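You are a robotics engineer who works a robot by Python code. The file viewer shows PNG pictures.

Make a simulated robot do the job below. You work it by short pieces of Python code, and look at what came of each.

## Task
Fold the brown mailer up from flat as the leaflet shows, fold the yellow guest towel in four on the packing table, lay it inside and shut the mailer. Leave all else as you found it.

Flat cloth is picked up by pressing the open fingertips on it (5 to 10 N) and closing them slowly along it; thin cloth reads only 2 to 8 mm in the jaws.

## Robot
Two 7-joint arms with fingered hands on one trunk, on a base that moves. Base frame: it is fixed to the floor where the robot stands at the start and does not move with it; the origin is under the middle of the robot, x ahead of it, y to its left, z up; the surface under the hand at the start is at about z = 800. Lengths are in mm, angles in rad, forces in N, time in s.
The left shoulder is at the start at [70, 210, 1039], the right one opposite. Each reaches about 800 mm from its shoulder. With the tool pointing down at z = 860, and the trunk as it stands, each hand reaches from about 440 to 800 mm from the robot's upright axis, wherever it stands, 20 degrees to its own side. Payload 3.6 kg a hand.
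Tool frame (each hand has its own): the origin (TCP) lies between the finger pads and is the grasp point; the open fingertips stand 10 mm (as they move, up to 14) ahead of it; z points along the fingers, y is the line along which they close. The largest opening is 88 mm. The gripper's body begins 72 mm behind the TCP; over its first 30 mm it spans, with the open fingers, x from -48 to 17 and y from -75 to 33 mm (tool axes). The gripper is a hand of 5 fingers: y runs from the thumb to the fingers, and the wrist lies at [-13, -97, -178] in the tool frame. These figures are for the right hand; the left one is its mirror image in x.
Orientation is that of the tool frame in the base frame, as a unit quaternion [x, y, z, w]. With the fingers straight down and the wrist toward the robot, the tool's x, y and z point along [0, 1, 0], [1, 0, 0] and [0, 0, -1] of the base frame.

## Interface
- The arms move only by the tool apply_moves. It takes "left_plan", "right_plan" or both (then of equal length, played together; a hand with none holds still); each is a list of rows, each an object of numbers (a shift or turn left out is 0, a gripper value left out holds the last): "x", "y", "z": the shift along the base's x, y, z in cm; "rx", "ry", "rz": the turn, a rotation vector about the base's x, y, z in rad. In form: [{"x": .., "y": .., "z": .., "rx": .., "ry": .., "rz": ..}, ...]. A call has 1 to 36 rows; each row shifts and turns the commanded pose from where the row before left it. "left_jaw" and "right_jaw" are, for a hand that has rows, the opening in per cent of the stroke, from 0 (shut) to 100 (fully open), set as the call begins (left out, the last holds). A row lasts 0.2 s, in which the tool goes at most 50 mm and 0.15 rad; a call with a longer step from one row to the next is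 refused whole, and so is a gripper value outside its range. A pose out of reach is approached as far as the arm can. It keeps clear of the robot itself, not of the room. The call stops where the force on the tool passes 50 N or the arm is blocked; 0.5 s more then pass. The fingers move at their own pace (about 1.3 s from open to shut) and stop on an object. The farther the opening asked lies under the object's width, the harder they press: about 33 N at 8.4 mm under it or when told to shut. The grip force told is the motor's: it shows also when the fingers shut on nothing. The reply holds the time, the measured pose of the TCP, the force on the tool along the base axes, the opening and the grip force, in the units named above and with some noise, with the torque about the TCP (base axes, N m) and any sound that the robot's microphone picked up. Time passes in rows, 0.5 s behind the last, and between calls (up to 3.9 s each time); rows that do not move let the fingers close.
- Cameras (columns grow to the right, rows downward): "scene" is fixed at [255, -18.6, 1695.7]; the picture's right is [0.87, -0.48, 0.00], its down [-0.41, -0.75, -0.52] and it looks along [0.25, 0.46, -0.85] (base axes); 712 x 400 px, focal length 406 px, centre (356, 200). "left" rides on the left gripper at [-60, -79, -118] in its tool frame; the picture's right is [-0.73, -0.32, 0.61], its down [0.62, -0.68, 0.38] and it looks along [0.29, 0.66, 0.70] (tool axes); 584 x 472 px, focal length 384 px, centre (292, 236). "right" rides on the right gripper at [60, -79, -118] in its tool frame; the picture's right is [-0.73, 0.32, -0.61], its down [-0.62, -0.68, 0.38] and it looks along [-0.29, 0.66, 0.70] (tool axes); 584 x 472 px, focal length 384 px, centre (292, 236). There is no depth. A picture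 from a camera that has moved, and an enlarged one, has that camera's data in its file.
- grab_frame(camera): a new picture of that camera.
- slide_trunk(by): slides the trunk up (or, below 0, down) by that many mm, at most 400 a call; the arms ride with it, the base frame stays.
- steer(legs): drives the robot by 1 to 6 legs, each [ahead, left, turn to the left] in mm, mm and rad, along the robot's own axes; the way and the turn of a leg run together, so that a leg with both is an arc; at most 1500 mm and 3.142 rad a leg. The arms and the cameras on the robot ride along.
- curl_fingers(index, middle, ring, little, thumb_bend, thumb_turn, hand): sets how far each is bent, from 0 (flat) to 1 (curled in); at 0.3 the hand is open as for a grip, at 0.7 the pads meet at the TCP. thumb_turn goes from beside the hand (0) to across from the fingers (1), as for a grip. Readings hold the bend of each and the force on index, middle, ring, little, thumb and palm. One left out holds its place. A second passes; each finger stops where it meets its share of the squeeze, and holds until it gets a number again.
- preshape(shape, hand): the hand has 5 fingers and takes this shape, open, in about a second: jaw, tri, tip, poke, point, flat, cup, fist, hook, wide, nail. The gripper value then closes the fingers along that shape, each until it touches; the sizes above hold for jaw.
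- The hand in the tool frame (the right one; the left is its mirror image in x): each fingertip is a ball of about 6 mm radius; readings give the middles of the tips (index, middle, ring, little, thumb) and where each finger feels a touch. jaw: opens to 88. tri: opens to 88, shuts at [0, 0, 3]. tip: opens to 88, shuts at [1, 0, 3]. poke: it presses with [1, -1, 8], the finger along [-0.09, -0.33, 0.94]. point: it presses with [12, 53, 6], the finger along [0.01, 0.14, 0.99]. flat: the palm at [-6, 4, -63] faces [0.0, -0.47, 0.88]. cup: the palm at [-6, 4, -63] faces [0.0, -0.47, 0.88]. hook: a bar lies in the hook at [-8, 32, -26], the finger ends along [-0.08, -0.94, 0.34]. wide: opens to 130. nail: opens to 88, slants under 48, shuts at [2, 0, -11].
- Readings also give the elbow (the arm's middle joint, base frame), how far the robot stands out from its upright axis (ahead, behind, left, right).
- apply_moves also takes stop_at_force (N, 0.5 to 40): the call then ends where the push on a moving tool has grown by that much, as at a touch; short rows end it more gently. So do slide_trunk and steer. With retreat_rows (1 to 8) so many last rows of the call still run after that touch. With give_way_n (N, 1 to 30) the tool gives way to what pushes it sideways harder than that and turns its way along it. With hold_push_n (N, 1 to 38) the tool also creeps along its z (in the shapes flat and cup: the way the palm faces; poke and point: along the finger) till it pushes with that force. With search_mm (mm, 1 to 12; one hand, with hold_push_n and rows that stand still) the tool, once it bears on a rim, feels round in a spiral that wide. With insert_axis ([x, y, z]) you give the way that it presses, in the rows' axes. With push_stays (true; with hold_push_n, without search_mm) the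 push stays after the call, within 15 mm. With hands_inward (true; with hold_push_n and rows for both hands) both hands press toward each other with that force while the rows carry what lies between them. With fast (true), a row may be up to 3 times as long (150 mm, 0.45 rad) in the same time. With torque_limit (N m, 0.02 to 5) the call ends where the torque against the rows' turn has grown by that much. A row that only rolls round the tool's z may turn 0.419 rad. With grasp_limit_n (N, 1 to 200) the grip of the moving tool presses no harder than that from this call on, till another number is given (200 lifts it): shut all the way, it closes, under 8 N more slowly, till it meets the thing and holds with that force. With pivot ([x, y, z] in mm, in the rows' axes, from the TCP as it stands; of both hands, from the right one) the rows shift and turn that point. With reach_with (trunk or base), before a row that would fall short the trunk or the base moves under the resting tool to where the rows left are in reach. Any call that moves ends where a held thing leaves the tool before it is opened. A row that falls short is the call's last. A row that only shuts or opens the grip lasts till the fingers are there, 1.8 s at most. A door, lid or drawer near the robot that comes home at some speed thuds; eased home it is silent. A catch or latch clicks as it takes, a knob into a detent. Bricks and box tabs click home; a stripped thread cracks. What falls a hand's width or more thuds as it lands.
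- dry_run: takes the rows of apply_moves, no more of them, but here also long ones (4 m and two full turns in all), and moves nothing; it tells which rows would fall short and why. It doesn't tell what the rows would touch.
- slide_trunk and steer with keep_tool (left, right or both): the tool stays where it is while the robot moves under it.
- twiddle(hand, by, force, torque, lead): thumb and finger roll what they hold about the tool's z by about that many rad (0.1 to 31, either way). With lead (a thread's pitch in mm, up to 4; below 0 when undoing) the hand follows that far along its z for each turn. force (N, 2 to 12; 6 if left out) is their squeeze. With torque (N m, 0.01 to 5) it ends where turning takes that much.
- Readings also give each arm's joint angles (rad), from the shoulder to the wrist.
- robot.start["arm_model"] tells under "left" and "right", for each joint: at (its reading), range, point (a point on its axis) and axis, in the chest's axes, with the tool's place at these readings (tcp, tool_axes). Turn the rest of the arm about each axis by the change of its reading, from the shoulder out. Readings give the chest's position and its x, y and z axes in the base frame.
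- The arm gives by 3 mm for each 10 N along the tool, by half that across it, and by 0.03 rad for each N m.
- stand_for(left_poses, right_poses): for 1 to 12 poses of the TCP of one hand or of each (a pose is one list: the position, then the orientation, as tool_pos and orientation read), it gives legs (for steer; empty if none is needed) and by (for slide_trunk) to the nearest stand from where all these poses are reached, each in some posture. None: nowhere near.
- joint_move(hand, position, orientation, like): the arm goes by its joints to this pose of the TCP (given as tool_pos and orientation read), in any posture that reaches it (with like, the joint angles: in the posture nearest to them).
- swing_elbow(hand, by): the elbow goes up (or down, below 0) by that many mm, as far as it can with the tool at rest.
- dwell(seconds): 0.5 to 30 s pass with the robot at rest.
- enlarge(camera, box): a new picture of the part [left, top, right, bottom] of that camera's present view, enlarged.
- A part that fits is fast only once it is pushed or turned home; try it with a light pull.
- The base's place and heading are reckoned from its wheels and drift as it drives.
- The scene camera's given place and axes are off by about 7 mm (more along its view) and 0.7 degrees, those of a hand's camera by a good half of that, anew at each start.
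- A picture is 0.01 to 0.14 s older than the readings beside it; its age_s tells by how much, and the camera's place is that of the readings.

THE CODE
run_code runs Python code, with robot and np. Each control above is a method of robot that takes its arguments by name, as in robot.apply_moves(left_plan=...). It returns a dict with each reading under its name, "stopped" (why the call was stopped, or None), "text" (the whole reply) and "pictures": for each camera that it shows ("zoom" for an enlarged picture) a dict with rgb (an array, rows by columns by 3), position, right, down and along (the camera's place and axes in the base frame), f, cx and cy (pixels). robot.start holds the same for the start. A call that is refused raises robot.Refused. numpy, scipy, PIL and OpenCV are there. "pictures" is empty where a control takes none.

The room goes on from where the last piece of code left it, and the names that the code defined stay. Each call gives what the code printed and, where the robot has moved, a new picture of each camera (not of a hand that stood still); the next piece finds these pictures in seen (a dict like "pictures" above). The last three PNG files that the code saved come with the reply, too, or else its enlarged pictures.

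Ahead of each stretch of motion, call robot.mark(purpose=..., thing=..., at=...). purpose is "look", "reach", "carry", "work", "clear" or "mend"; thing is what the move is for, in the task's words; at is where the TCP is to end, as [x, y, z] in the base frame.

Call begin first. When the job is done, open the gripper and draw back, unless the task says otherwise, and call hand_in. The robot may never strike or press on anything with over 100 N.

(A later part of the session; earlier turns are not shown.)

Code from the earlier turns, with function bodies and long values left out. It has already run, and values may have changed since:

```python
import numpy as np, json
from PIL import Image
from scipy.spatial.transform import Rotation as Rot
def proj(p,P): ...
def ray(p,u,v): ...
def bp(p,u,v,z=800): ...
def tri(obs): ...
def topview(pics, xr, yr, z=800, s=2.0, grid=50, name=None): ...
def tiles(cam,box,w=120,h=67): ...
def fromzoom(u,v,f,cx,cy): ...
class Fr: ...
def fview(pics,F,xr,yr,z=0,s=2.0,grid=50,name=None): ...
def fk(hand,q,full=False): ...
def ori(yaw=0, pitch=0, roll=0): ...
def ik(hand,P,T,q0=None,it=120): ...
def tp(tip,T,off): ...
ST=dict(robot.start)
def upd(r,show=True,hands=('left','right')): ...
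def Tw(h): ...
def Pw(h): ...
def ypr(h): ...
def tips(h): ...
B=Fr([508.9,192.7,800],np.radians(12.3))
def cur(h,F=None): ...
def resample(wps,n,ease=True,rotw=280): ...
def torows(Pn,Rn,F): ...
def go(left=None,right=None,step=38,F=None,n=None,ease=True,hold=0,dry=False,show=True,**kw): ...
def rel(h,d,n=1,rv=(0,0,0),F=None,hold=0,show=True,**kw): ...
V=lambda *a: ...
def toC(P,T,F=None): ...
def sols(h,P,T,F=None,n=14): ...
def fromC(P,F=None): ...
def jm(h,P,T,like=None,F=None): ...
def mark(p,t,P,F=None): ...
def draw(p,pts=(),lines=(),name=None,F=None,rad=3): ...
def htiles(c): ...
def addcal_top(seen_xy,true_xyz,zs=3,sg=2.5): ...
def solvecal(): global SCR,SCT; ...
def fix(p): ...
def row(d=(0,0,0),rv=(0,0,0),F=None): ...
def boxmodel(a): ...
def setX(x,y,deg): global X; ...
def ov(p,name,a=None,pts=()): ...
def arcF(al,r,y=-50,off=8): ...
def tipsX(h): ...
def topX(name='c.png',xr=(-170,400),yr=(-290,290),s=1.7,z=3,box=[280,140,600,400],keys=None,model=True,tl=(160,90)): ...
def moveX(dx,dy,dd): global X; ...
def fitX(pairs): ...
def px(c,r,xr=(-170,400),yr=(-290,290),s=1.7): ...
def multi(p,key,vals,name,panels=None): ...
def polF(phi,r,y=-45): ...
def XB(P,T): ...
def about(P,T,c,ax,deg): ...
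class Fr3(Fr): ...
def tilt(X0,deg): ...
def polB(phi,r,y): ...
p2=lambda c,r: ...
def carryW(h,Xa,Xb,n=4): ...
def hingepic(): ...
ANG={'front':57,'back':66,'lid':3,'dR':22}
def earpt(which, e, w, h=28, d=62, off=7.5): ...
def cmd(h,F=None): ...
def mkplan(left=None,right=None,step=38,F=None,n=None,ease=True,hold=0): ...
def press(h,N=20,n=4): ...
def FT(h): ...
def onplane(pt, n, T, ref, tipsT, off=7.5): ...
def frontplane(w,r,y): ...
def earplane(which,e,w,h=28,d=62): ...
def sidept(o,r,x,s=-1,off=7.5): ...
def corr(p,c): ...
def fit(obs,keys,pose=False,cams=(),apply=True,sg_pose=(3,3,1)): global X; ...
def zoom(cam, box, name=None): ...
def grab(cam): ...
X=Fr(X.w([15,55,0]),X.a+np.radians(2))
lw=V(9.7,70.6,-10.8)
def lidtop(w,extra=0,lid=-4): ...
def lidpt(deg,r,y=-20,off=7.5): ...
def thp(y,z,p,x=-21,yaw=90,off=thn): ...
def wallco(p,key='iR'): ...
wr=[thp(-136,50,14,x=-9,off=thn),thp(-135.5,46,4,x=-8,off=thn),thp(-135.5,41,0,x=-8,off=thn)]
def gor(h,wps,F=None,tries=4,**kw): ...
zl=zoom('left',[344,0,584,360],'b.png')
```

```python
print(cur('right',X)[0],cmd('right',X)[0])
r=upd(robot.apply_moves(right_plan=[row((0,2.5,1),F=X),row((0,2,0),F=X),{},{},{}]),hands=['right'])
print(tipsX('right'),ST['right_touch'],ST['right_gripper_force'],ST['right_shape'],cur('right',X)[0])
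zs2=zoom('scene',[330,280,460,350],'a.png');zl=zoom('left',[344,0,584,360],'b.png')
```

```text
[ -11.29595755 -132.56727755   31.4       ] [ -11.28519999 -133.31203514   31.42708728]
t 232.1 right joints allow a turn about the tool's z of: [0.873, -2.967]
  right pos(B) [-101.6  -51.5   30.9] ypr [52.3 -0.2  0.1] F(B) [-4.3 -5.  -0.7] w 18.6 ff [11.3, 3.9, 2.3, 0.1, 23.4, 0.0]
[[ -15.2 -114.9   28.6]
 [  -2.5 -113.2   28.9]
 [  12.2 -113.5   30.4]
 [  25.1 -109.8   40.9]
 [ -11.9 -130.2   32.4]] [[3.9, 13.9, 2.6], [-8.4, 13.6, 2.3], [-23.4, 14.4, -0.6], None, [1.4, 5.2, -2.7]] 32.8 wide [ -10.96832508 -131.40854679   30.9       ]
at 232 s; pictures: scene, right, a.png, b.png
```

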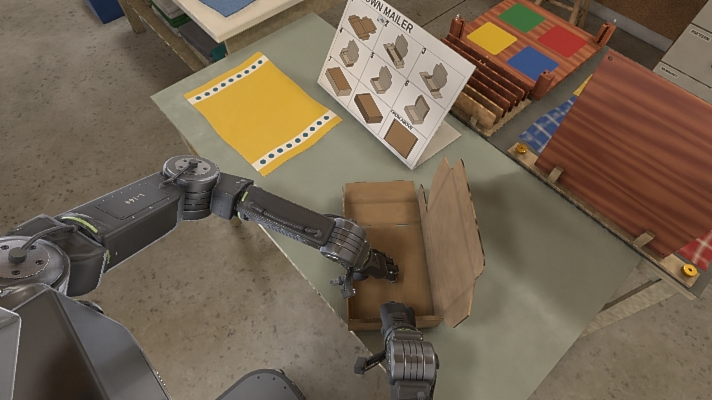

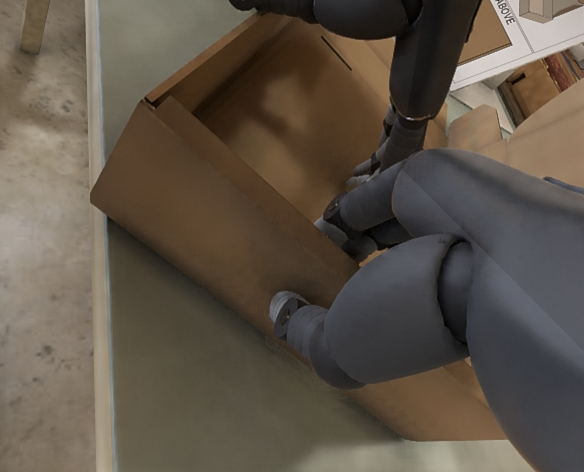

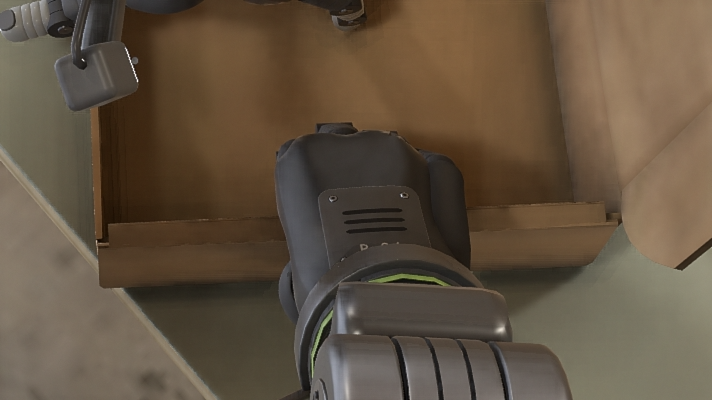

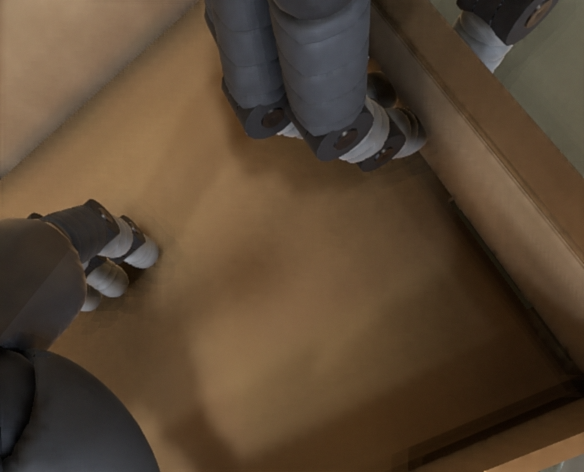

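```python
r=upd(robot.apply_moves(right_plan=[{}]*6,hold_push_n=26),hands=['right'])
print(tipsX('right'),ST['right_touch'],cur('right',X)[0]);print(r['text'][:600])
zs2=zoom('scene',[330,280,460,350],'a.png');zl=zoom('left',[344,0,584,360],'b.png')
```

```text
t 233.9 right joints allow a turn about the tool's z of: [1.222, -2.967]
  right pos(B) [-101.6  -49.5   28.6] ypr [52.4  0.5 -0.2] F(B) [-6.  -6.  24.5] w 17.0 ff [13.9, 6.8, 3.5, 1.3, 33.6, 0.1]
[[ -16.5 -113.3   26.5]
 [  -2.7 -112.7   27. ]
 [  10.3 -112.5   28.6]
 [  23.4 -113.    39.7]
 [ -13.1 -128.6   30.1]] [[4.4, 14.1, 1.7], [-10.3, 13.2, 2.0], [-22.8, 12.2, -1.2], [-35.2, 12.6, -11.1], [0.6, 3.8, -1.8]] [ -12.20019833 -129.78297358   28.6       ]
clock: 233.9
left_tool_pos: [421.0, 234.5, 820.9]
left_orientation: [0.793, 0.587, -0.096, -0.132]
left_force: [3.2, 2.5, 11.6]
left_mean force: [2.88, 3.09, 11.42]
left_still pressing with: 12
left_torque: [-0.09, -0.74, 0.2]
left_gripper_width: 129.9
left_gripper_force: 0.0
left_shape: wide
left_bend: [0.13, 0.15, 0.12, 0.0, 0.0, 1.0]
left_finger forces: [0.0, 10.5, 0.1, 0.0, 1.6, 0.0]
left_fingertips: [[-4.8, 70.0, -12.1], [9.8, 70.8, -11.9], [22.7, 71.0, -14.2], [39.0, 66.3, -33.1], [-1.2, -70.3, -12.4]]
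left_touch: [-, [7.5, 74.7, -5.7], -, -, [-1.1, -45.2, -25.1]]
left_joint angles: [0.9
at 234 s; pictures: scene, a.png, b.png
```

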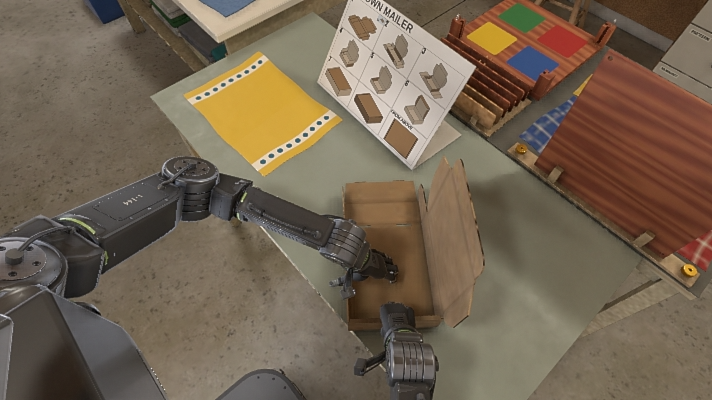

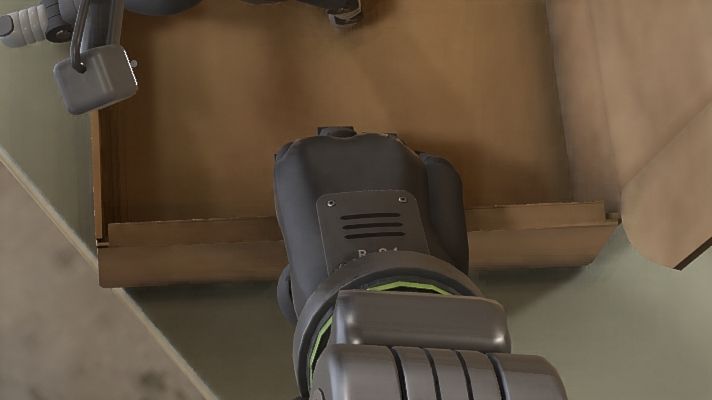

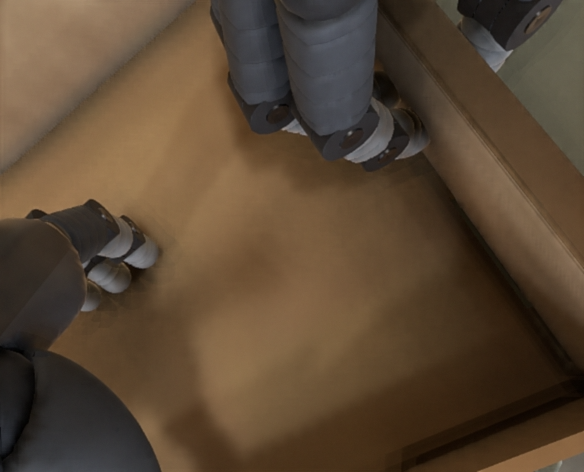

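```python
def bright(p,name,g=0.5,k=1.0):
    a=(np.clip(p['rgb']/255.*k,0,1)**g*255).astype(np.uint8);Image.fromarray(a).save(name)
za=zoom('left',[484,90,584,230]);bright(za,'a.png',0.55,1.5)
zb=zoom('right',[110,60,230,170]);bright(zb,'b.png',0.6,1.3)
zc=zoom('left',[484,0,584,100]);bright(zc,'c.png',0.6,1.3)
print([l for l in r['text'].split('\n') if 'sound' in l or 'click' in l or 'hear' in l])
```

```text
[]
at 234 s; pictures: a.png, b.png, c.png
```

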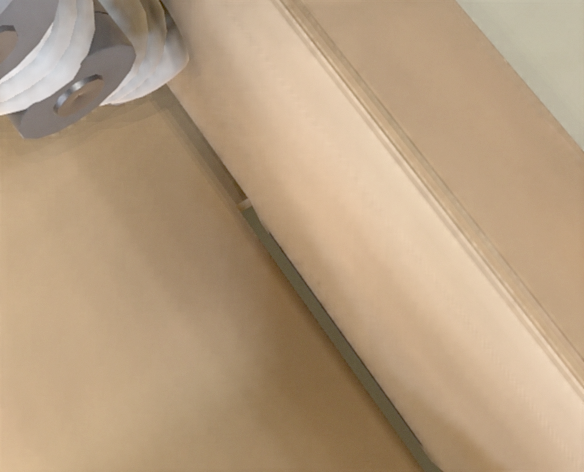

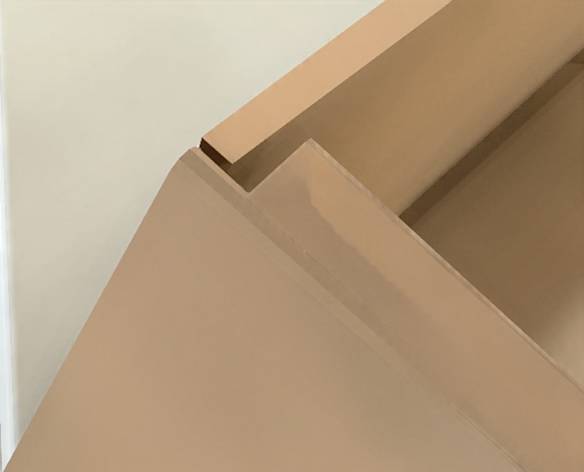

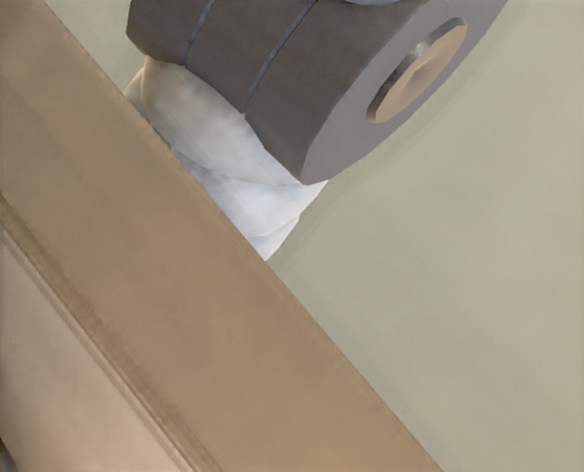

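```python
r=upd(robot.apply_moves(right_plan=[row((0,-1.5,-1),F=X),row((0,-1.5,-1),F=X),{},{},{}],right_jaw=0,grasp_limit_n=10),hands=['right'])
print(tipsX('right'),ST['right_touch'],cur('right',X)[0])
za=zoom('left',[484,90,584,230]);bright(za,'a.png',0.55,1.5)
zb=zoom('right',[110,40,250,170]);bright(zb,'b.png',0.6,1.3)
```

```text
t 235.5 right joints allow a turn about the tool's z of: [1.222, -2.967] | heard: click, click
  right pos(B) [-101.6  -49.5   21.1] ypr [52.2  0.  -0.1] F(B) [1.9 1.2 9.3] w 18.2 ff [3.8, 1.6, 1.8, 0.8, 6.0, 0.1]
[[ -17.  -111.9   19.5]
 [  -3.6 -112.    17.8]
 [  11.8 -111.5   21.3]
 [  23.9 -111.6   31.2]
 [ -13.8 -130.4   21.8]] [[5.4, 14.5, 1.9], [-8.6, 13.8, 2.8], [-22.4, 13.9, -0.2], [-36.1, 12.0, -10.8], [0.2, 4.1, -1.0]] [ -12.20019833 -129.78297358   21.1       ]
at 236 s; pictures: scene, right, a.png, b.png
```

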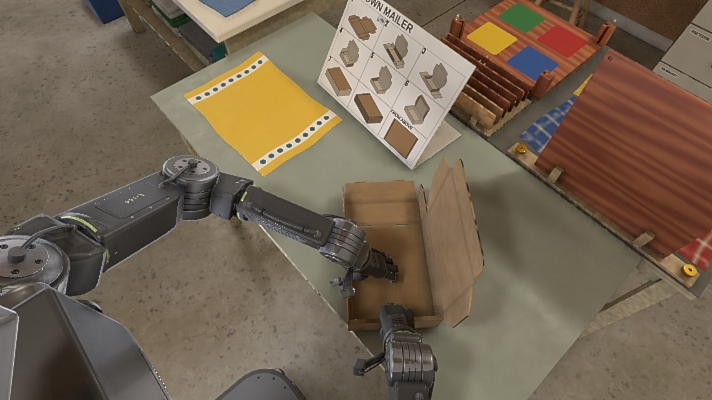

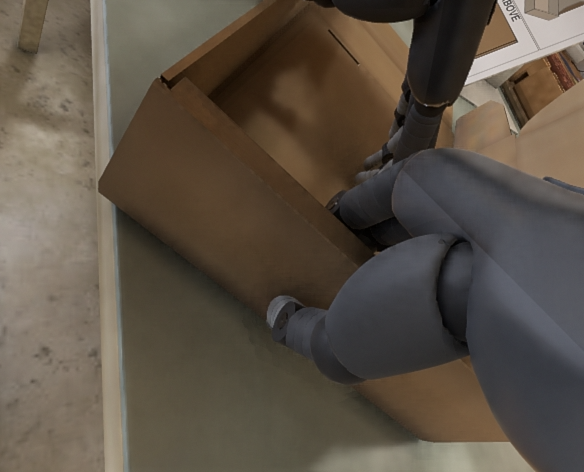

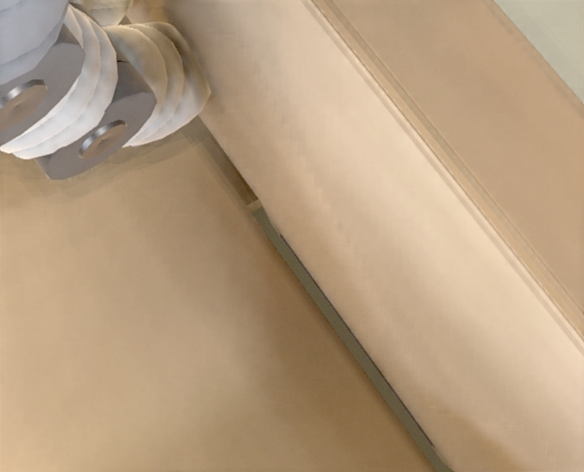

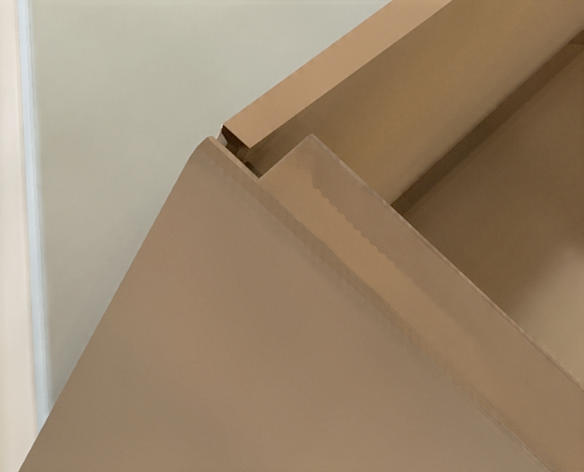

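```python
ANG.update(oR=90,sR=88,iR=92,efR=90,ebR=90,front=88,back=86,lid=-2)
def seq(h,poses,F,q=None,pr=True):
    q=np.array(ST[h+'_joint angles']) if q is None else q;out=[]
    for P,T in poses:
        q,err,mg,pts=ik(h,*toC(P,T,F),q);out.append((round(err,1),round(mg,2)))
        if pr: print('  ',np.round(F.w(P)*0+P),np.round(q,2),round(err,1),round(mg,2),'elb',np.round(fromC(pts[3])))
    return out
for yaw,y0 in ((0,0),(10,0),(18,0)):
    Xn=Fr(B.w([-118+yaw*3,y0,0]),B.a+np.radians(yaw));print('yaw',yaw)
    T=ori(-90,0)
    Lp=[(V(-60,300,130),ori(-50,0))]+[(tp(p,T,lw),T) for p in ([118,190,30],[47,87,30],[-120,190,30],[-47,87,30],[-85,275,-10],[-60,135,110],[-20,80,70])]+[(V(-25,125,25),T)]
    seq('left',Lp,Xn)
    seq('right',[(V(-12,-130,21),ori(90,0)),(V(-5,-38,70),ori(90,0)),(V(-5,-38,-4),ori(90,0))],Xn)
```

```text
yaw 0
   [-60. 300. 130.] [ 0.71  1.6  -1.17  2.18  1.58 -0.56 -0.42] 0.0 0.33 elb [-462.  518.  426.]
   [108. 261.  19.] [ 0.96  0.71 -1.22  0.96  1.92 -1.19 -1.59] 0.0 0.22 elb [-271.  390.  296.]
   [ 37. 158.  19.] [ 0.88  0.8  -1.31  1.5   1.73 -0.94 -1.15] 0.0 0.48 elb [-297.  412.  290.]
   [-130.  261.   19.] [ 0.35  1.35 -1.06  2.01  1.75 -0.74 -1.31] 0.0 0.5 elb [-436.  504.  351.]
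   [-57. 158.  19.] [ 0.6   0.98 -1.15  1.89  1.49 -0.89 -0.95] 0.0 0.52 elb [-362.  451.  280.]
   [-95. 346. -21.] [ 0.18  1.24 -0.79  1.61  1.93 -0.96 -1.69] 0.0 0.46 elb [-439.  494.  318.]
   [-70. 206.  99.] [ 0.69  1.23 -1.09  2.07  1.69 -0.96 -0.97] 0.0 0.44 elb [-390.  491.  342.]
   [-30. 151.  59.] [ 0.79  0.98 -1.23  1.89  1.57 -0.93 -0.9 ] 0.0 0.48 elb [-337.  450.  302.]
   [-25. 125.  25.] [ 0.76  0.87 -1.27  1.79  1.51 -0.89 -0.89] 0.0 0.53 elb [-324.  428.  280.]
   [ -12. -130.   21.] [ 0.75  0.85 -1.23  1.74  1.53 -0.92 -0.95] 0.0 0.5 elb [-321. -423.  274.]
   [ -5. -38.  70.] [ 0.95  0.68 -1.37  1.79  1.42 -0.93 -0.61] 0.0 0.49 elb [-267. -379.  287.]
   [ -5. -38.  -4.] [ 0.84  0.61 -1.39  1.61  1.4  -0.82 -0.77] 0.0 0.59 elb [-277. -361.  255.]
yaw 10
   [-60. 300. 130.] [ 0.62  1.66 -1.17  2.33  1.14 -0.5   0.13] 0.0 0.18 elb [-472.  518.  438.]
   [108. 261.  19.] [ 0.83  0.83 -1.1   1.16  1.84 -1.08 -1.39] 0.0 0.33 elb [-305.  419.  289.]
   [ 37. 158.  19.] [ 0.79  0.84 -1.22  1.57  1.59 -0.87 -0.94] 0.0 0.54 elb [-313.  420.  281.]
   [-130.  261.   19.] [ 0.36  1.37 -1.15  2.13  1.52 -0.56 -0.95] 0.0 0.38 elb [-440.  506.  355.]
   [-57. 158.  19.] [ 0.55  0.97 -1.11  1.94  1.32 -0.82 -0.69] 0.0 0.57 elb [-369.  449.  273.]
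   [-95. 346. -21.] [-0.09  1.3  -0.62  1.79  1.87 -0.74 -1.49] 0.0 0.68 elb [-467.  501.  331.]
   [-70. 206.  99.] [ 0.57  1.23 -1.    2.16  1.5  -0.88 -0.69] 0.0 0.35 elb [-400.  491.  334.]
   [-30. 151.  59.] [ 0.72  0.98 -1.17  1.94  1.41 -0.88 -0.66] 0.0 0.54 elb [-345.  450.  293.]
   [-25. 125.  25.] [ 0.7   0.86 -1.21  1.83  1.35 -0.84 -0.66] 0.0 0.57 elb [-331.  426.  271.]
   [ -12. -130.   21.] [ 0.92  0.71 -1.33  1.42  1.75 -1.04 -1.28] 0.0 0.37 elb [-275. -387.  285.]
   [ -5. -38.  70.] [ 1.05  0.58 -1.41  1.55  1.66 -1.01 -0.96] 0.0 0.41 elb [-241. -353.  300.]
   [ -5. -38.  -4.] [ 0.92  0.5  -1.41  1.36  1.64 -0.94 -1.13] 0.0 0.47 elb [-251. -331.  264.]
yaw 18
   [-60. 300. 130.] [ 0.58  1.65 -1.17  2.45  0.75 -0.57  0.61] 0.0 0.06 elb [-471.  518.  437.]
   [108. 261.  19.] [ 0.77  0.92 -1.09  1.31  1.81 -0.95 -1.22] 0.0 0.46 elb [-329.  440.  293.]
   [ 37. 158.  19.] [ 0.78  0.86 -1.22  1.62  1.49 -0.8  -0.74] 0.0 0.62 elb [-319.  426.  281.]
   [-130.  261.   19.] [ 0.35  1.35 -1.19  2.22  1.15 -0.49 -0.49] 0.0 0.3 elb [-439.  504.  347.]
   [-57. 158.  19.] [ 0.54  0.95 -1.12  1.97  1.15 -0.78 -0.43] 0.0 0.54 elb [-368.  445.  267.]
   [-95. 346. -21.] [ 0.02  1.39 -0.89  1.93  1.83 -0.46 -1.29] 0.0 0.58 elb [-462.  508.  356.]
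   [-70. 206.  99.] [ 0.53  1.2  -0.98  2.23  1.31 -0.84 -0.42] 0.0 0.28 elb [-401.  488.  326.]
   [-30. 151.  59.] [ 0.68  0.96 -1.14  1.97  1.26 -0.85 -0.43] 0.0 0.54 elb [-347.  447.  286.]
   [-25. 125.  25.] [ 0.67  0.84 -1.18  1.85  1.21 -0.82 -0.45] 0.0 0.6 elb [-333.  422.  264.]
   [ -12. -130.   21.] [ 1.04  0.54 -1.4   1.11  1.89 -1.17 -1.55] 0.0 0.24 elb [-238. -344.  295.]
   [ -5. -38.  70.] [ 1.12  0.48 -1.46  1.33  1.82 -1.1  -1.23] 0.0 0.32 elb [-220. -325.  311.]
   [ -5. -38.  -4.] [ 0.99  0.38 -1.43  1.12  1.79 -1.06 -1.39] 0.0 0.36 elb [-230. -298.  273.]
at 236 s; pictures: none, as the robot has not moved
```

```python
Xn=Fr(B.w([-100,0,0]),B.a+np.radians(8))
P0,T0=cur('left',B)
wl=[(P0+V(-3,2,40),T0),(P0+V(-10,20,85),ori(-35,-10)),(V(-70,230,130),ori(-60,0)),(V(-35,370,120),ori(-82,0))]
mark('reach','left ears of the mailer',wl[-1][0])
r=go(left=wl,step=42)
if not r['stopped']:
    wr=[(P+V(0,0,0),T) for P,T in carryW('right',X,Xn,5)]
    Pc,Tc=cmd('right')
    wr=[(V(P[0],P[1],22.5),T) for P,T in wr]
    mark('carry','mailer, turn it so that its left panel overhangs',wr[-1][0])
    r=gor('right',wr,B,step=25,right_jaw=0,grasp_limit_n=25)
    X=Xn
    zs=zoom('scene',[220,160,450,360]);ov(zs,'a.png')
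```

```text
t 238.5 left joints allow a turn about the tool's z of: [0.175, -2.269]
  left pos(B) [-35.4 373.8 117.1] ypr [-82.3  -0.3   0.2] F(B) [ 0.1  0.5 -0.5] w 129.8 ff [0.1, 0.1, 0.0, 0.0, 0.0, 0.0]
t 242.1 right joints allow a turn about the tool's z of: [1.745, -2.269]
  right pos(B) [ -94.9 -132.5   23.9] ypr [98.2  0.4  0.1] F(B) [ 0.9 -0.1  0.2] w 15.3 ff [15.4, 4.2, 0.7, 0.0, 20.3, 0.0]
at 242 s; pictures: scene, right, left, a.png
```

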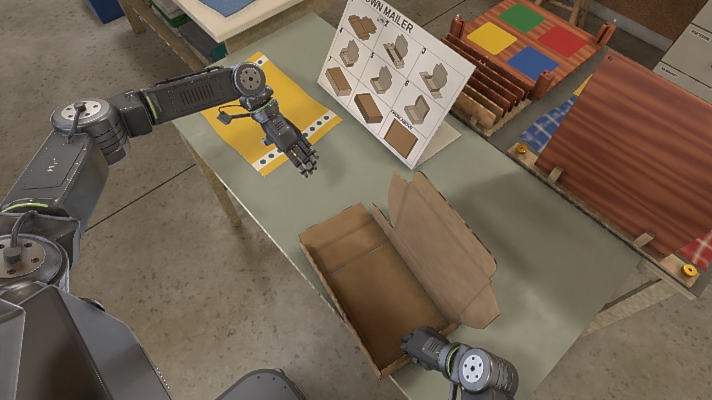

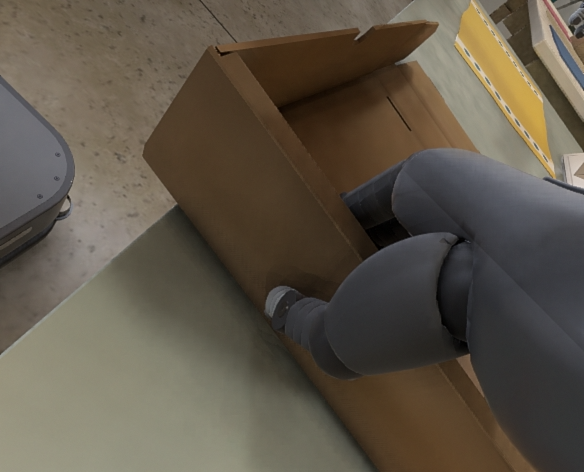

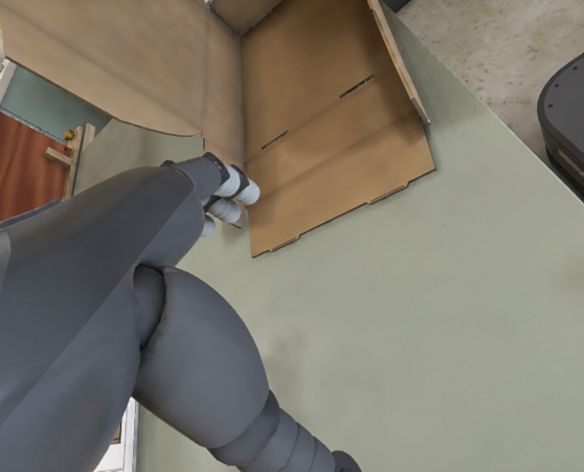

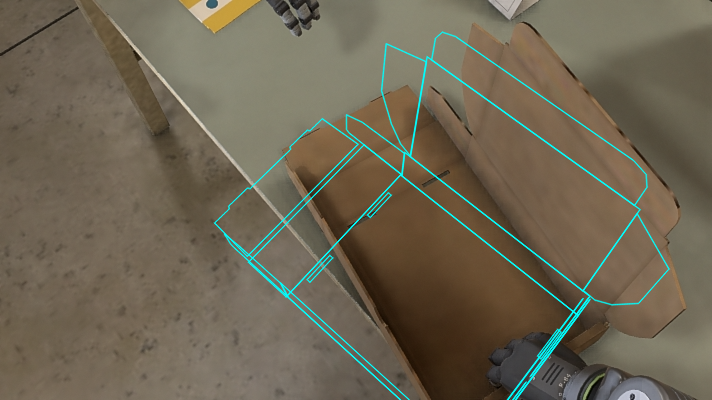

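```python
zl=grab('left');zr=grab('right')
Pp=cur('right')[0];setX(Pp[0]+130*np.sin(np.radians(10))+12,Pp[1]+125,-10)
obs=[(zl,None,(437,169),'iL',1),(zl,None,(252,257),'iL',10),(zl,None,(374,75),'slotL0',0),(zl,None,(261,150),'slotL1',2),(zs,None,(408,86),'iL',10),(zs,None,(449,172),'slotL1',1),
(zr,None,(143,154),'oR',0),(zr,None,(211,47),'oR',1),(zs,None,(668,240),'lid',1),(zs,None,(510,41),'lid',2)]
fit(obs,['lid'],pose=True,sg_pose=(30,30,15))
print(B.l(X.o),np.degrees(X.a-B.a),cur('right',X)[0]);ov(zs,'a.png');ov(zl,'b.png');ov(zr,'c.png')
```

```text
{'lid': -2.2} pose [-7.5  4.4  0. ] 0.08 {}
res [1.7 4.  1.8 3.3 3.6 1.9 1.9 3.1 5.8 1.9]
[-66.99640001  -1.89678024   0.        ] -9.9246611012794 [  -4.98208834 -133.48269806   23.9       ]
at 242 s; pictures: a.png, b.png, c.png
```

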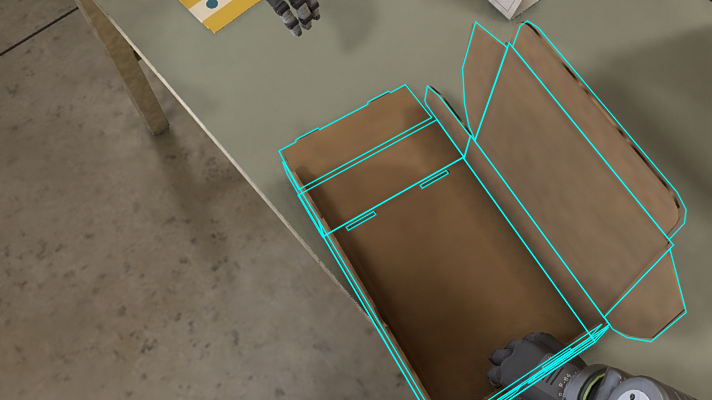

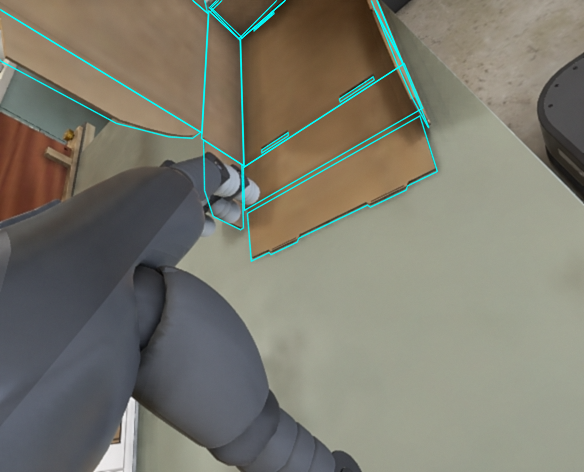

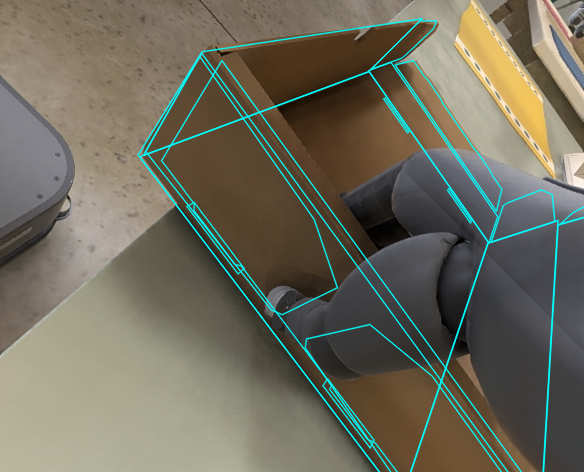

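```python
T=ori(-82,-6);p0=B.l(X.w(V(22,205,9.5)));c=cur('right')[0]+V(0,4,0)
mark('reach','left panel of the mailer, to swing it over the table edge',tp(p0,T,lw))
r=go(left=[(tp(p0+V(0,15,45),T,lw),T),(tp(p0,T,lw),T)],step=32)
wl=[(tp(about(p0,T,c,(0,0,1),d)[0],T,lw),T) for d in (6,12,18.5)]
pl=mkplan(left=wl,step=20)
mark('carry','mailer, turn it so that its left panel overhangs',wl[-1][0])
for rw in pl['left_plan']: rw['z']=0.0
r=upd(robot.apply_moves(left_plan=[{},{}]+pl['left_plan'],hold_push_n=4))
setX(-105,-2,8)
zs=zoom('scene',[220,160,450,360]);ov(zs,'a.png');zl=grab('left');ov(zl,'b.png');zr=grab('right');ov(zr,'c.png')
```

```text
t 244.0 left joints allow a turn about the tool's z of: [0.698, -1.92]
  left pos(B) [-32.6 262.1   4.5] ypr [-82.   -6.   -0.1] F(B) [0.4 0.5 1.2] w 129.8 ff [0.0, 1.2, 0.0, 0.0, 0.1, 0.1]
t 246.4 left joints allow a turn about the tool's z of: [2.618, -0.524]
  left pos(B) [-135.5  276.1    4.9] ypr [-81.8  -5.4   0.2] F(B) [0.1 0.4 3.8] w 129.6 ff [0.0, 3.5, 0.0, 0.0, 0.0, 0.0]
  right pos(B) [ -94.9 -132.8   23.9] ypr [98.2  0.3 -0.1] F(B) [-0.3 -1.1  0.3] w 14.4 ff [13.1, 4.4, 2.3, 0.1, 20.3, 0.0]
at 246 s; pictures: scene, left, a.png, b.png, c.png
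```

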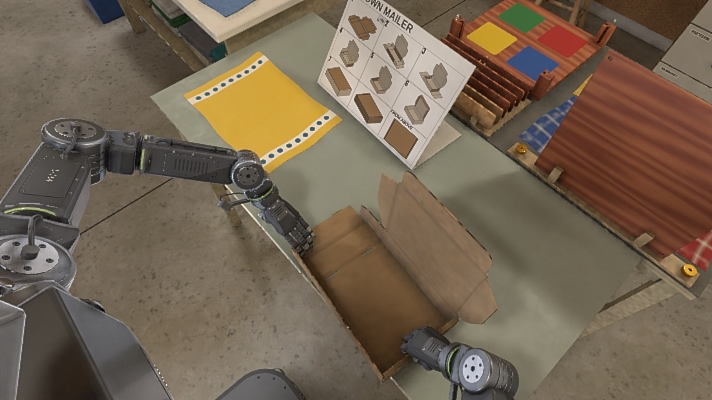

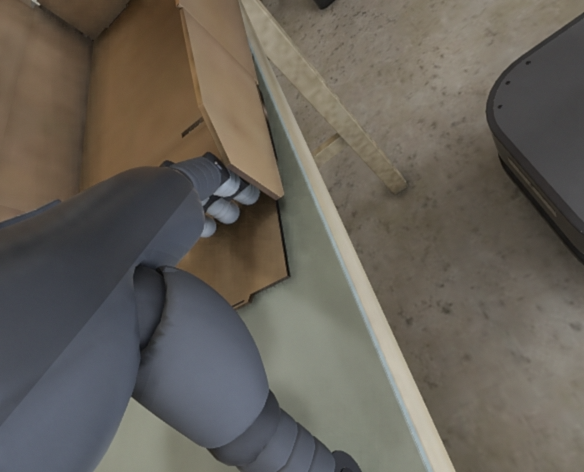

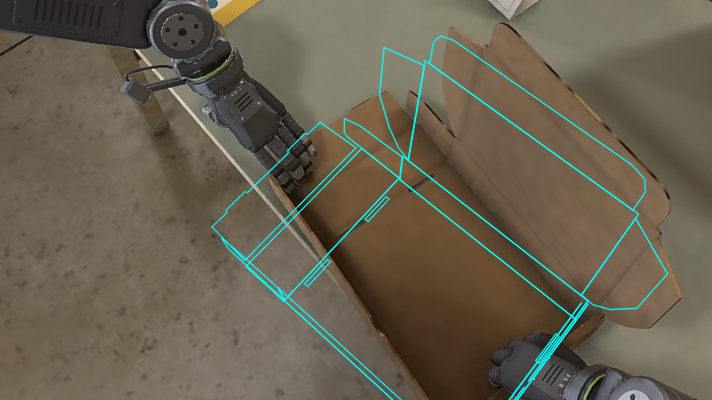

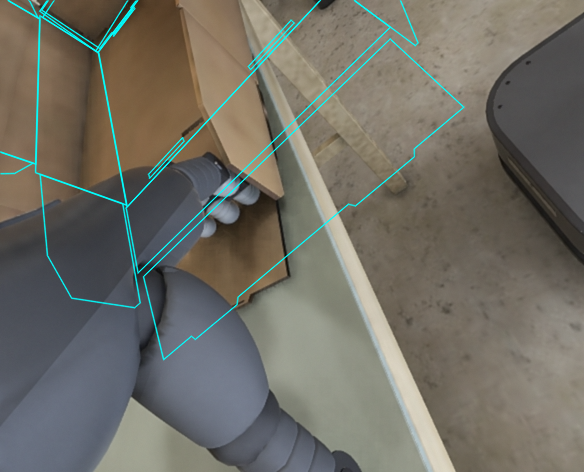

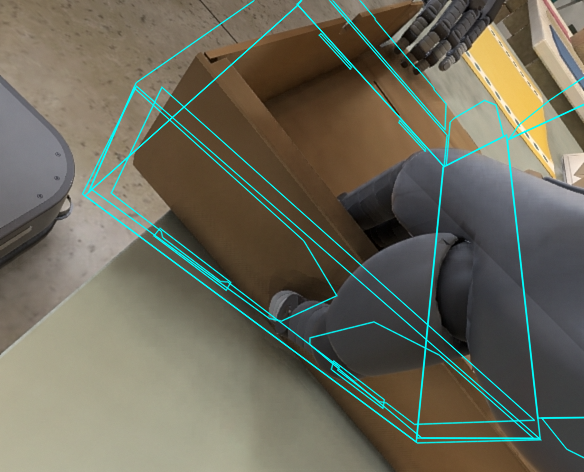

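```python
setX(-76,-1,-6)
obs=[(zl,None,(289,276),'iL',1),(zs,None,(386,91),'iL',10),(zs,None,(433,174),'slotL1',1),(zl,None,(202,118),'slotL0',0),(zl,None,(182,137),'slotL0',2),
(zr,None,(134,161),'oR',0),(zr,None,(198,54),'oR',1),(zs,None,(661,233),'lid',1),(zs,None,(487,44),'lid',2),(zl,None,(280,198),'efL',1)]
fit(obs,['lid','efL'],pose=True,sg_pose=(30,30,15))
print(B.l(X.o),np.degrees(X.a-B.a),cur('right',X)[0],tipsX('left'));ov(zs,'a.png');ov(zl,'b.png')
```

```text
{'lid': -0.5, 'efL': 0.1} pose [4.3 2.4 0. ] 0.08 {}
res [ 3.2  3.9  3.6 14.3  4.4  2.1  3.2  3.   0.2  1.8]
[-71.46233966   0.88941818   0.        ] -5.918477350849231 [  -9.50010375 -135.42857096   23.9       ] [[ -79.4  197.3   10.3]
 [ -64.7  199.9    9.1]
 [ -52.5  202.8   12.4]
 [ -37.4  209.6   31.7]
 [-108.6  334.5   25.1]]
at 246 s; pictures: a.png, b.png
```

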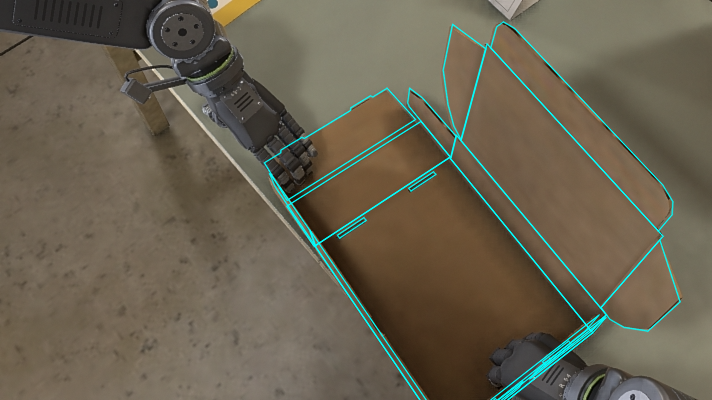

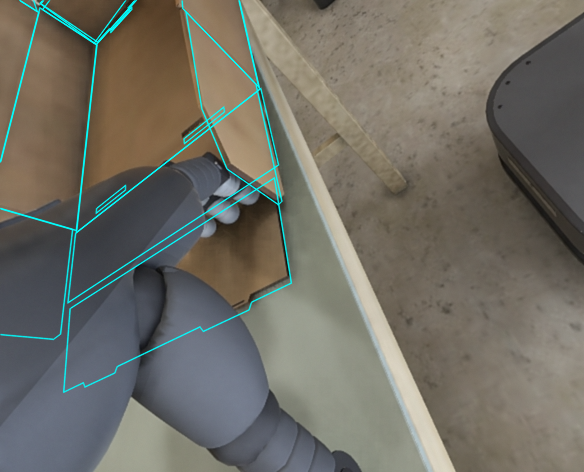

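```python
moveX(0,-4,0)
li=V(-4.9,69.8,-11.2)
T=ori(-94,-10)
wl=[(tp(V(-70,185,24),ori(-82,-8),li),ori(-82,-8)),(tp(V(-68,110,24),T,li),T),(tp(V(-74,88,24),T,li),T)]
P1=tp(V(-84,84,24),T,li);c=cur('right',X)[0]+V(0,5,0)
wl+=[about(P1,T,c,(0,0,1),d) for d in (0,5,10,14.5)]
mark('carry','mailer, turn it so that its left panel overhangs',wl[-1][0],X)
go(left=wl,F=X,step=24)
upd(ST,True,['right'])
Xo=X;cw=X.w(c);Rz=Rot.from_euler('z',14.5,degrees=True).as_matrix();o=cw+Rz@(X.o-cw);X=Fr(o,X.a+np.radians(14.5))
zs=zoom('scene',[220,160,450,360]);ov(zs,'a.png');zl=grab('left');ov(zl,'b.png');zr=grab('right');ov(zr,'c.png')
```

```text
X in B [-71.9  -3.1   0. ] -5.92
t 249.0 left joints allow a turn about the tool's z of: [3.491, -1.222]
  left pos(B) [-202.4  140.    25.1] ypr [-85.  -10.1   0.1] F(B) [ 1.9 -0.4  0.1] w 130.1 ff [1.0, 0.1, 0.0, 0.0, 0.0, 0.1]
t 249.0 left joints allow a turn about the tool's z of: [3.491, -1.222]
  right pos(B) [ -95.1 -132.9   23.7] ypr [98.4  0.2 -0.2] F(B) [-1.1 -0.5  0. ] w 14.5 ff [8.8, 3.8, 5.4, 2.4, 19.7, 0.0]
at 249 s; pictures: scene, left, a.png, b.png, c.png
```

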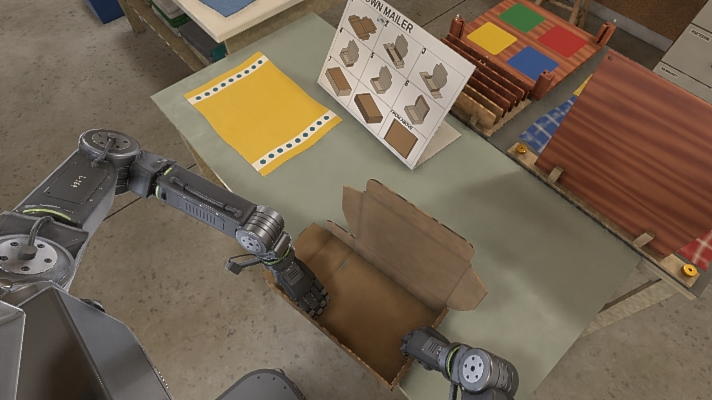

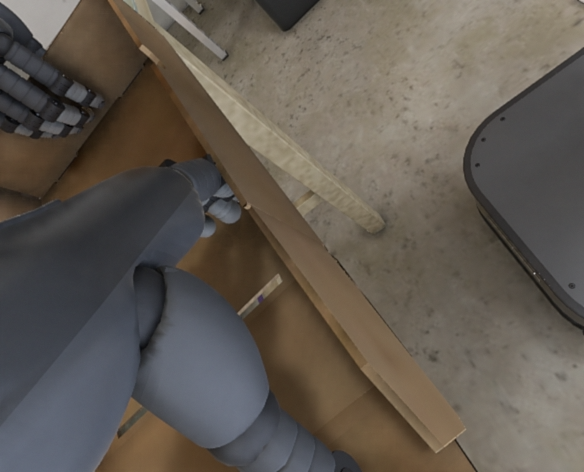

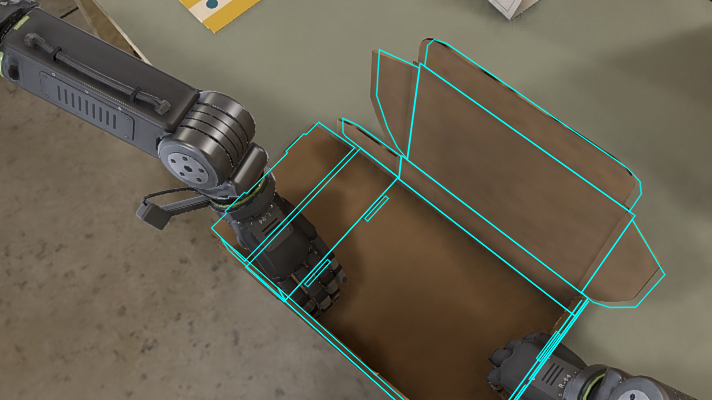

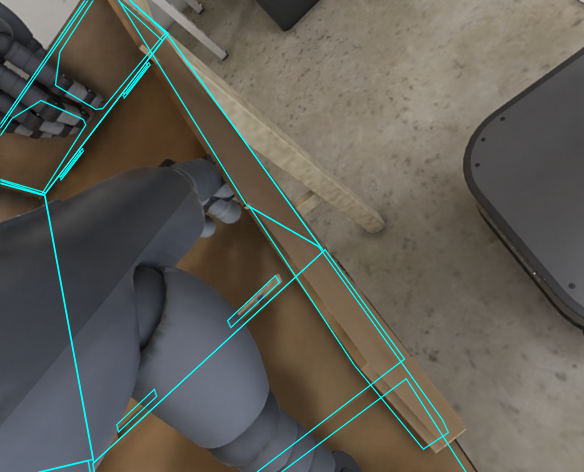

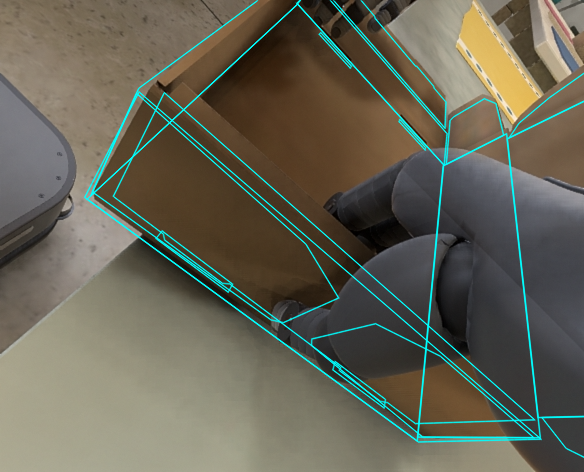

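```python
T=ori(-90,0);Tr=ori(90,0.9)
Pl,Tl=cmd('left',X);Pr,Tr0=cmd('right',X)
wl=[(Pl+V(14,8,12),Tl),(tp(V(-55,150,84),T,lw),T),(tp(V(-150,186,84),T,lw),T),(tp(V(-152,190,24),T,lw),T)]
wr=[(Pr+V(0,0,8),Tr0),(Pr+V(0,2,48),Tr0),(V(0,-30,70),Tr),(V(0,-30,2),Tr)]
pl=mkplan(wl,wr,F=X,n=13)
pl['right_plan']=[{},{}]+pl['right_plan'];pl['left_plan']=pl['left_plan']+[{},{}]
print(robot.dry_run(**pl)['text'][:80])
mark('reach','base of the mailer to hold it, and its front left ear',wr[-1][0],X)
r=upd(robot.apply_moves(**pl,right_jaw=100,grasp_limit_n=200))
if not r['stopped']: press('right',20)
print(tipsX('right'),tipsX('left'))
zs=zoom('scene',[220,160,450,360]);ov(zs,'a.png');zl=grab('left');ov(zl,'b.png');zr=grab('right');ov(zr,'c.png')
```

```text
every row is in reach
left fingertips at the last pose, as now bent (base frame)
t 252.4 left joints allow a turn about the tool's z of: [3.142, 0.0] | right joints allow a turn about the tool's z of: [1.92, -1.92]
  left pos(B) [-299.1  233.2   11.8] ypr [-81.9   0.2  -0. ] F(B) [ 0.9 -0.1 -0.4] w 130.1 ff [0.0, 0.0, 0.0, 0.0, 0.0, 0.0]
  right pos(B) [-101.6  -29.2    0.4] ypr [98.8  0.3 -0.2] F(B) [ 0.3 -0.1 -0.7] w 129.9 ff [0.0, 0.0, 0.1, 0.0, 0.0, 0.0]
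t 253.9 right joints allow a turn about the tool's z of: [2.094, -1.745]
  right pos(B) [-99.7 -30.2  -5.4] ypr [98.8  1.  -0.7] F(B) [-0.2 -3.3 19.1] w 130.2 ff [0.5, 10.7, 0.0, 0.0, 7.9, 0.1]
[[  -6.1   41.6    8.1]
 [   8.3   44.3    7.5]
 [  21.5   41.5   10.4]
 [  37.1   35.    26.9]
 [  -1.1 -100.3    7. ]] [[-165.2  191.9   23.6]
 [-150.9  190.1   21.7]
 [-136.9  190.2   24.7]
 [-120.6  194.9   43.5]
 [-157.9  332.3   23.4]]
at 254 s; pictures: scene, right, left, a.png, b.png, c.png
```

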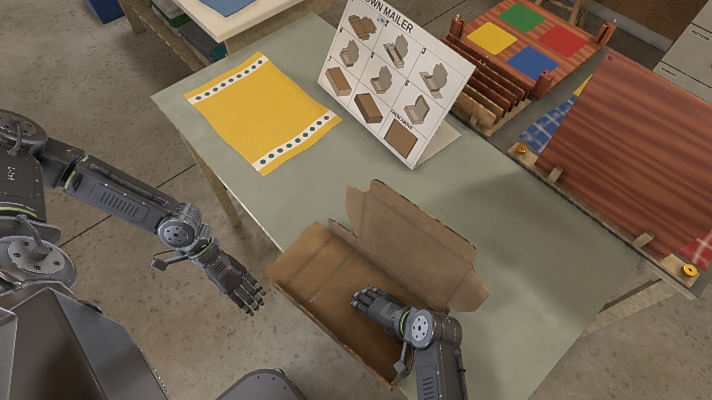

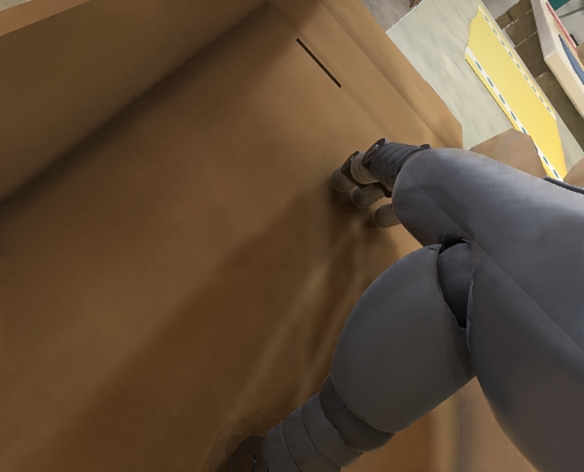

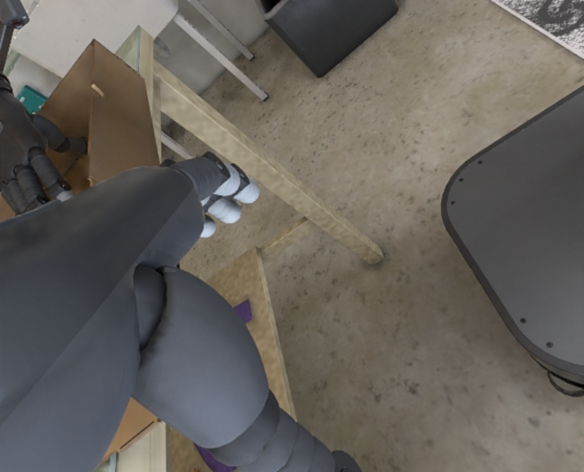

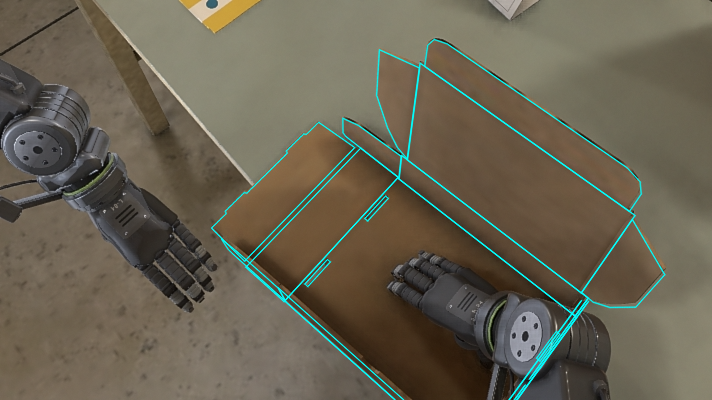

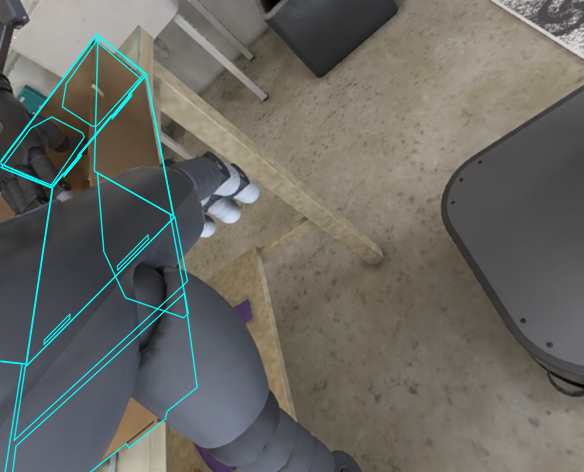

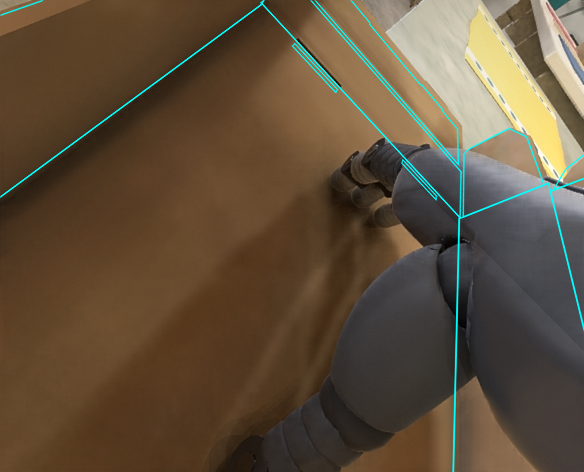

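```python
T=ori(-90,0);LT=FT('left')[:4].copy();LT[:3]=[[-4.9,69.8,-11.2],[9,71.6,-10.8],[22.7,71,-14.2]]
def earwp(which,w,spec):
    out=[]
    for e,d in spec:
        pt,n=earplane(which,e,w,h=21,d=d);out.append((onplane(pt,n,T,LT[1],LT),T))
    return out
wl=earwp('fL',88,[(0,60),(20,54),(40,48),(60,46),(80,48),(100,55),(117,62),(132,68)])
print(np.round([P+T@LT[1] for P,_ in wl]))
mark('work','front left ear of the mailer, fold it in',wl[-1][0],X)
go(left=wl,F=X,step=22,hold=1)
print(tipsX('left'),ST['left_touch'],ST['right_force'])
ANG['efL']=132
zs=zoom('scene',[250,200,410,340]);ov(zs,'a.png');zr=grab('right');ov(zr,'c.png')
```

```text
[[-136.  186.   22.]
 [-112.  189.   22.]
 [ -88.  181.   23.]
 [ -67.  165.   24.]
 [ -52.  144.   24.]
 [ -42.  124.   25.]
 [ -37.  109.   25.]
 [ -37.   92.   25.]]
t 257.3 left joints allow a turn about the tool's z of: [3.316, -1.396]
  left pos(B) [-177.7  151.7   15. ] ypr [-81.5   0.2  -0. ] F(B) [-0.2  0.6 -1. ] w 128.9 ff [0.4, 0.1, 0.1, 0.1, 0.0, 0.1]
[[-55.5  91.6  27.1]
 [-41.5  91.3  26.5]
 [-27.5  91.5  29.5]
 [-12.2  96.5  48.2]
 [-49.6 233.4  28.2]] [[-8.7, 77.3, -9.4], None, None, None, None] [0.3, -0.6, 21.0]
at 257 s; pictures: scene, left, a.png, c.png
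```

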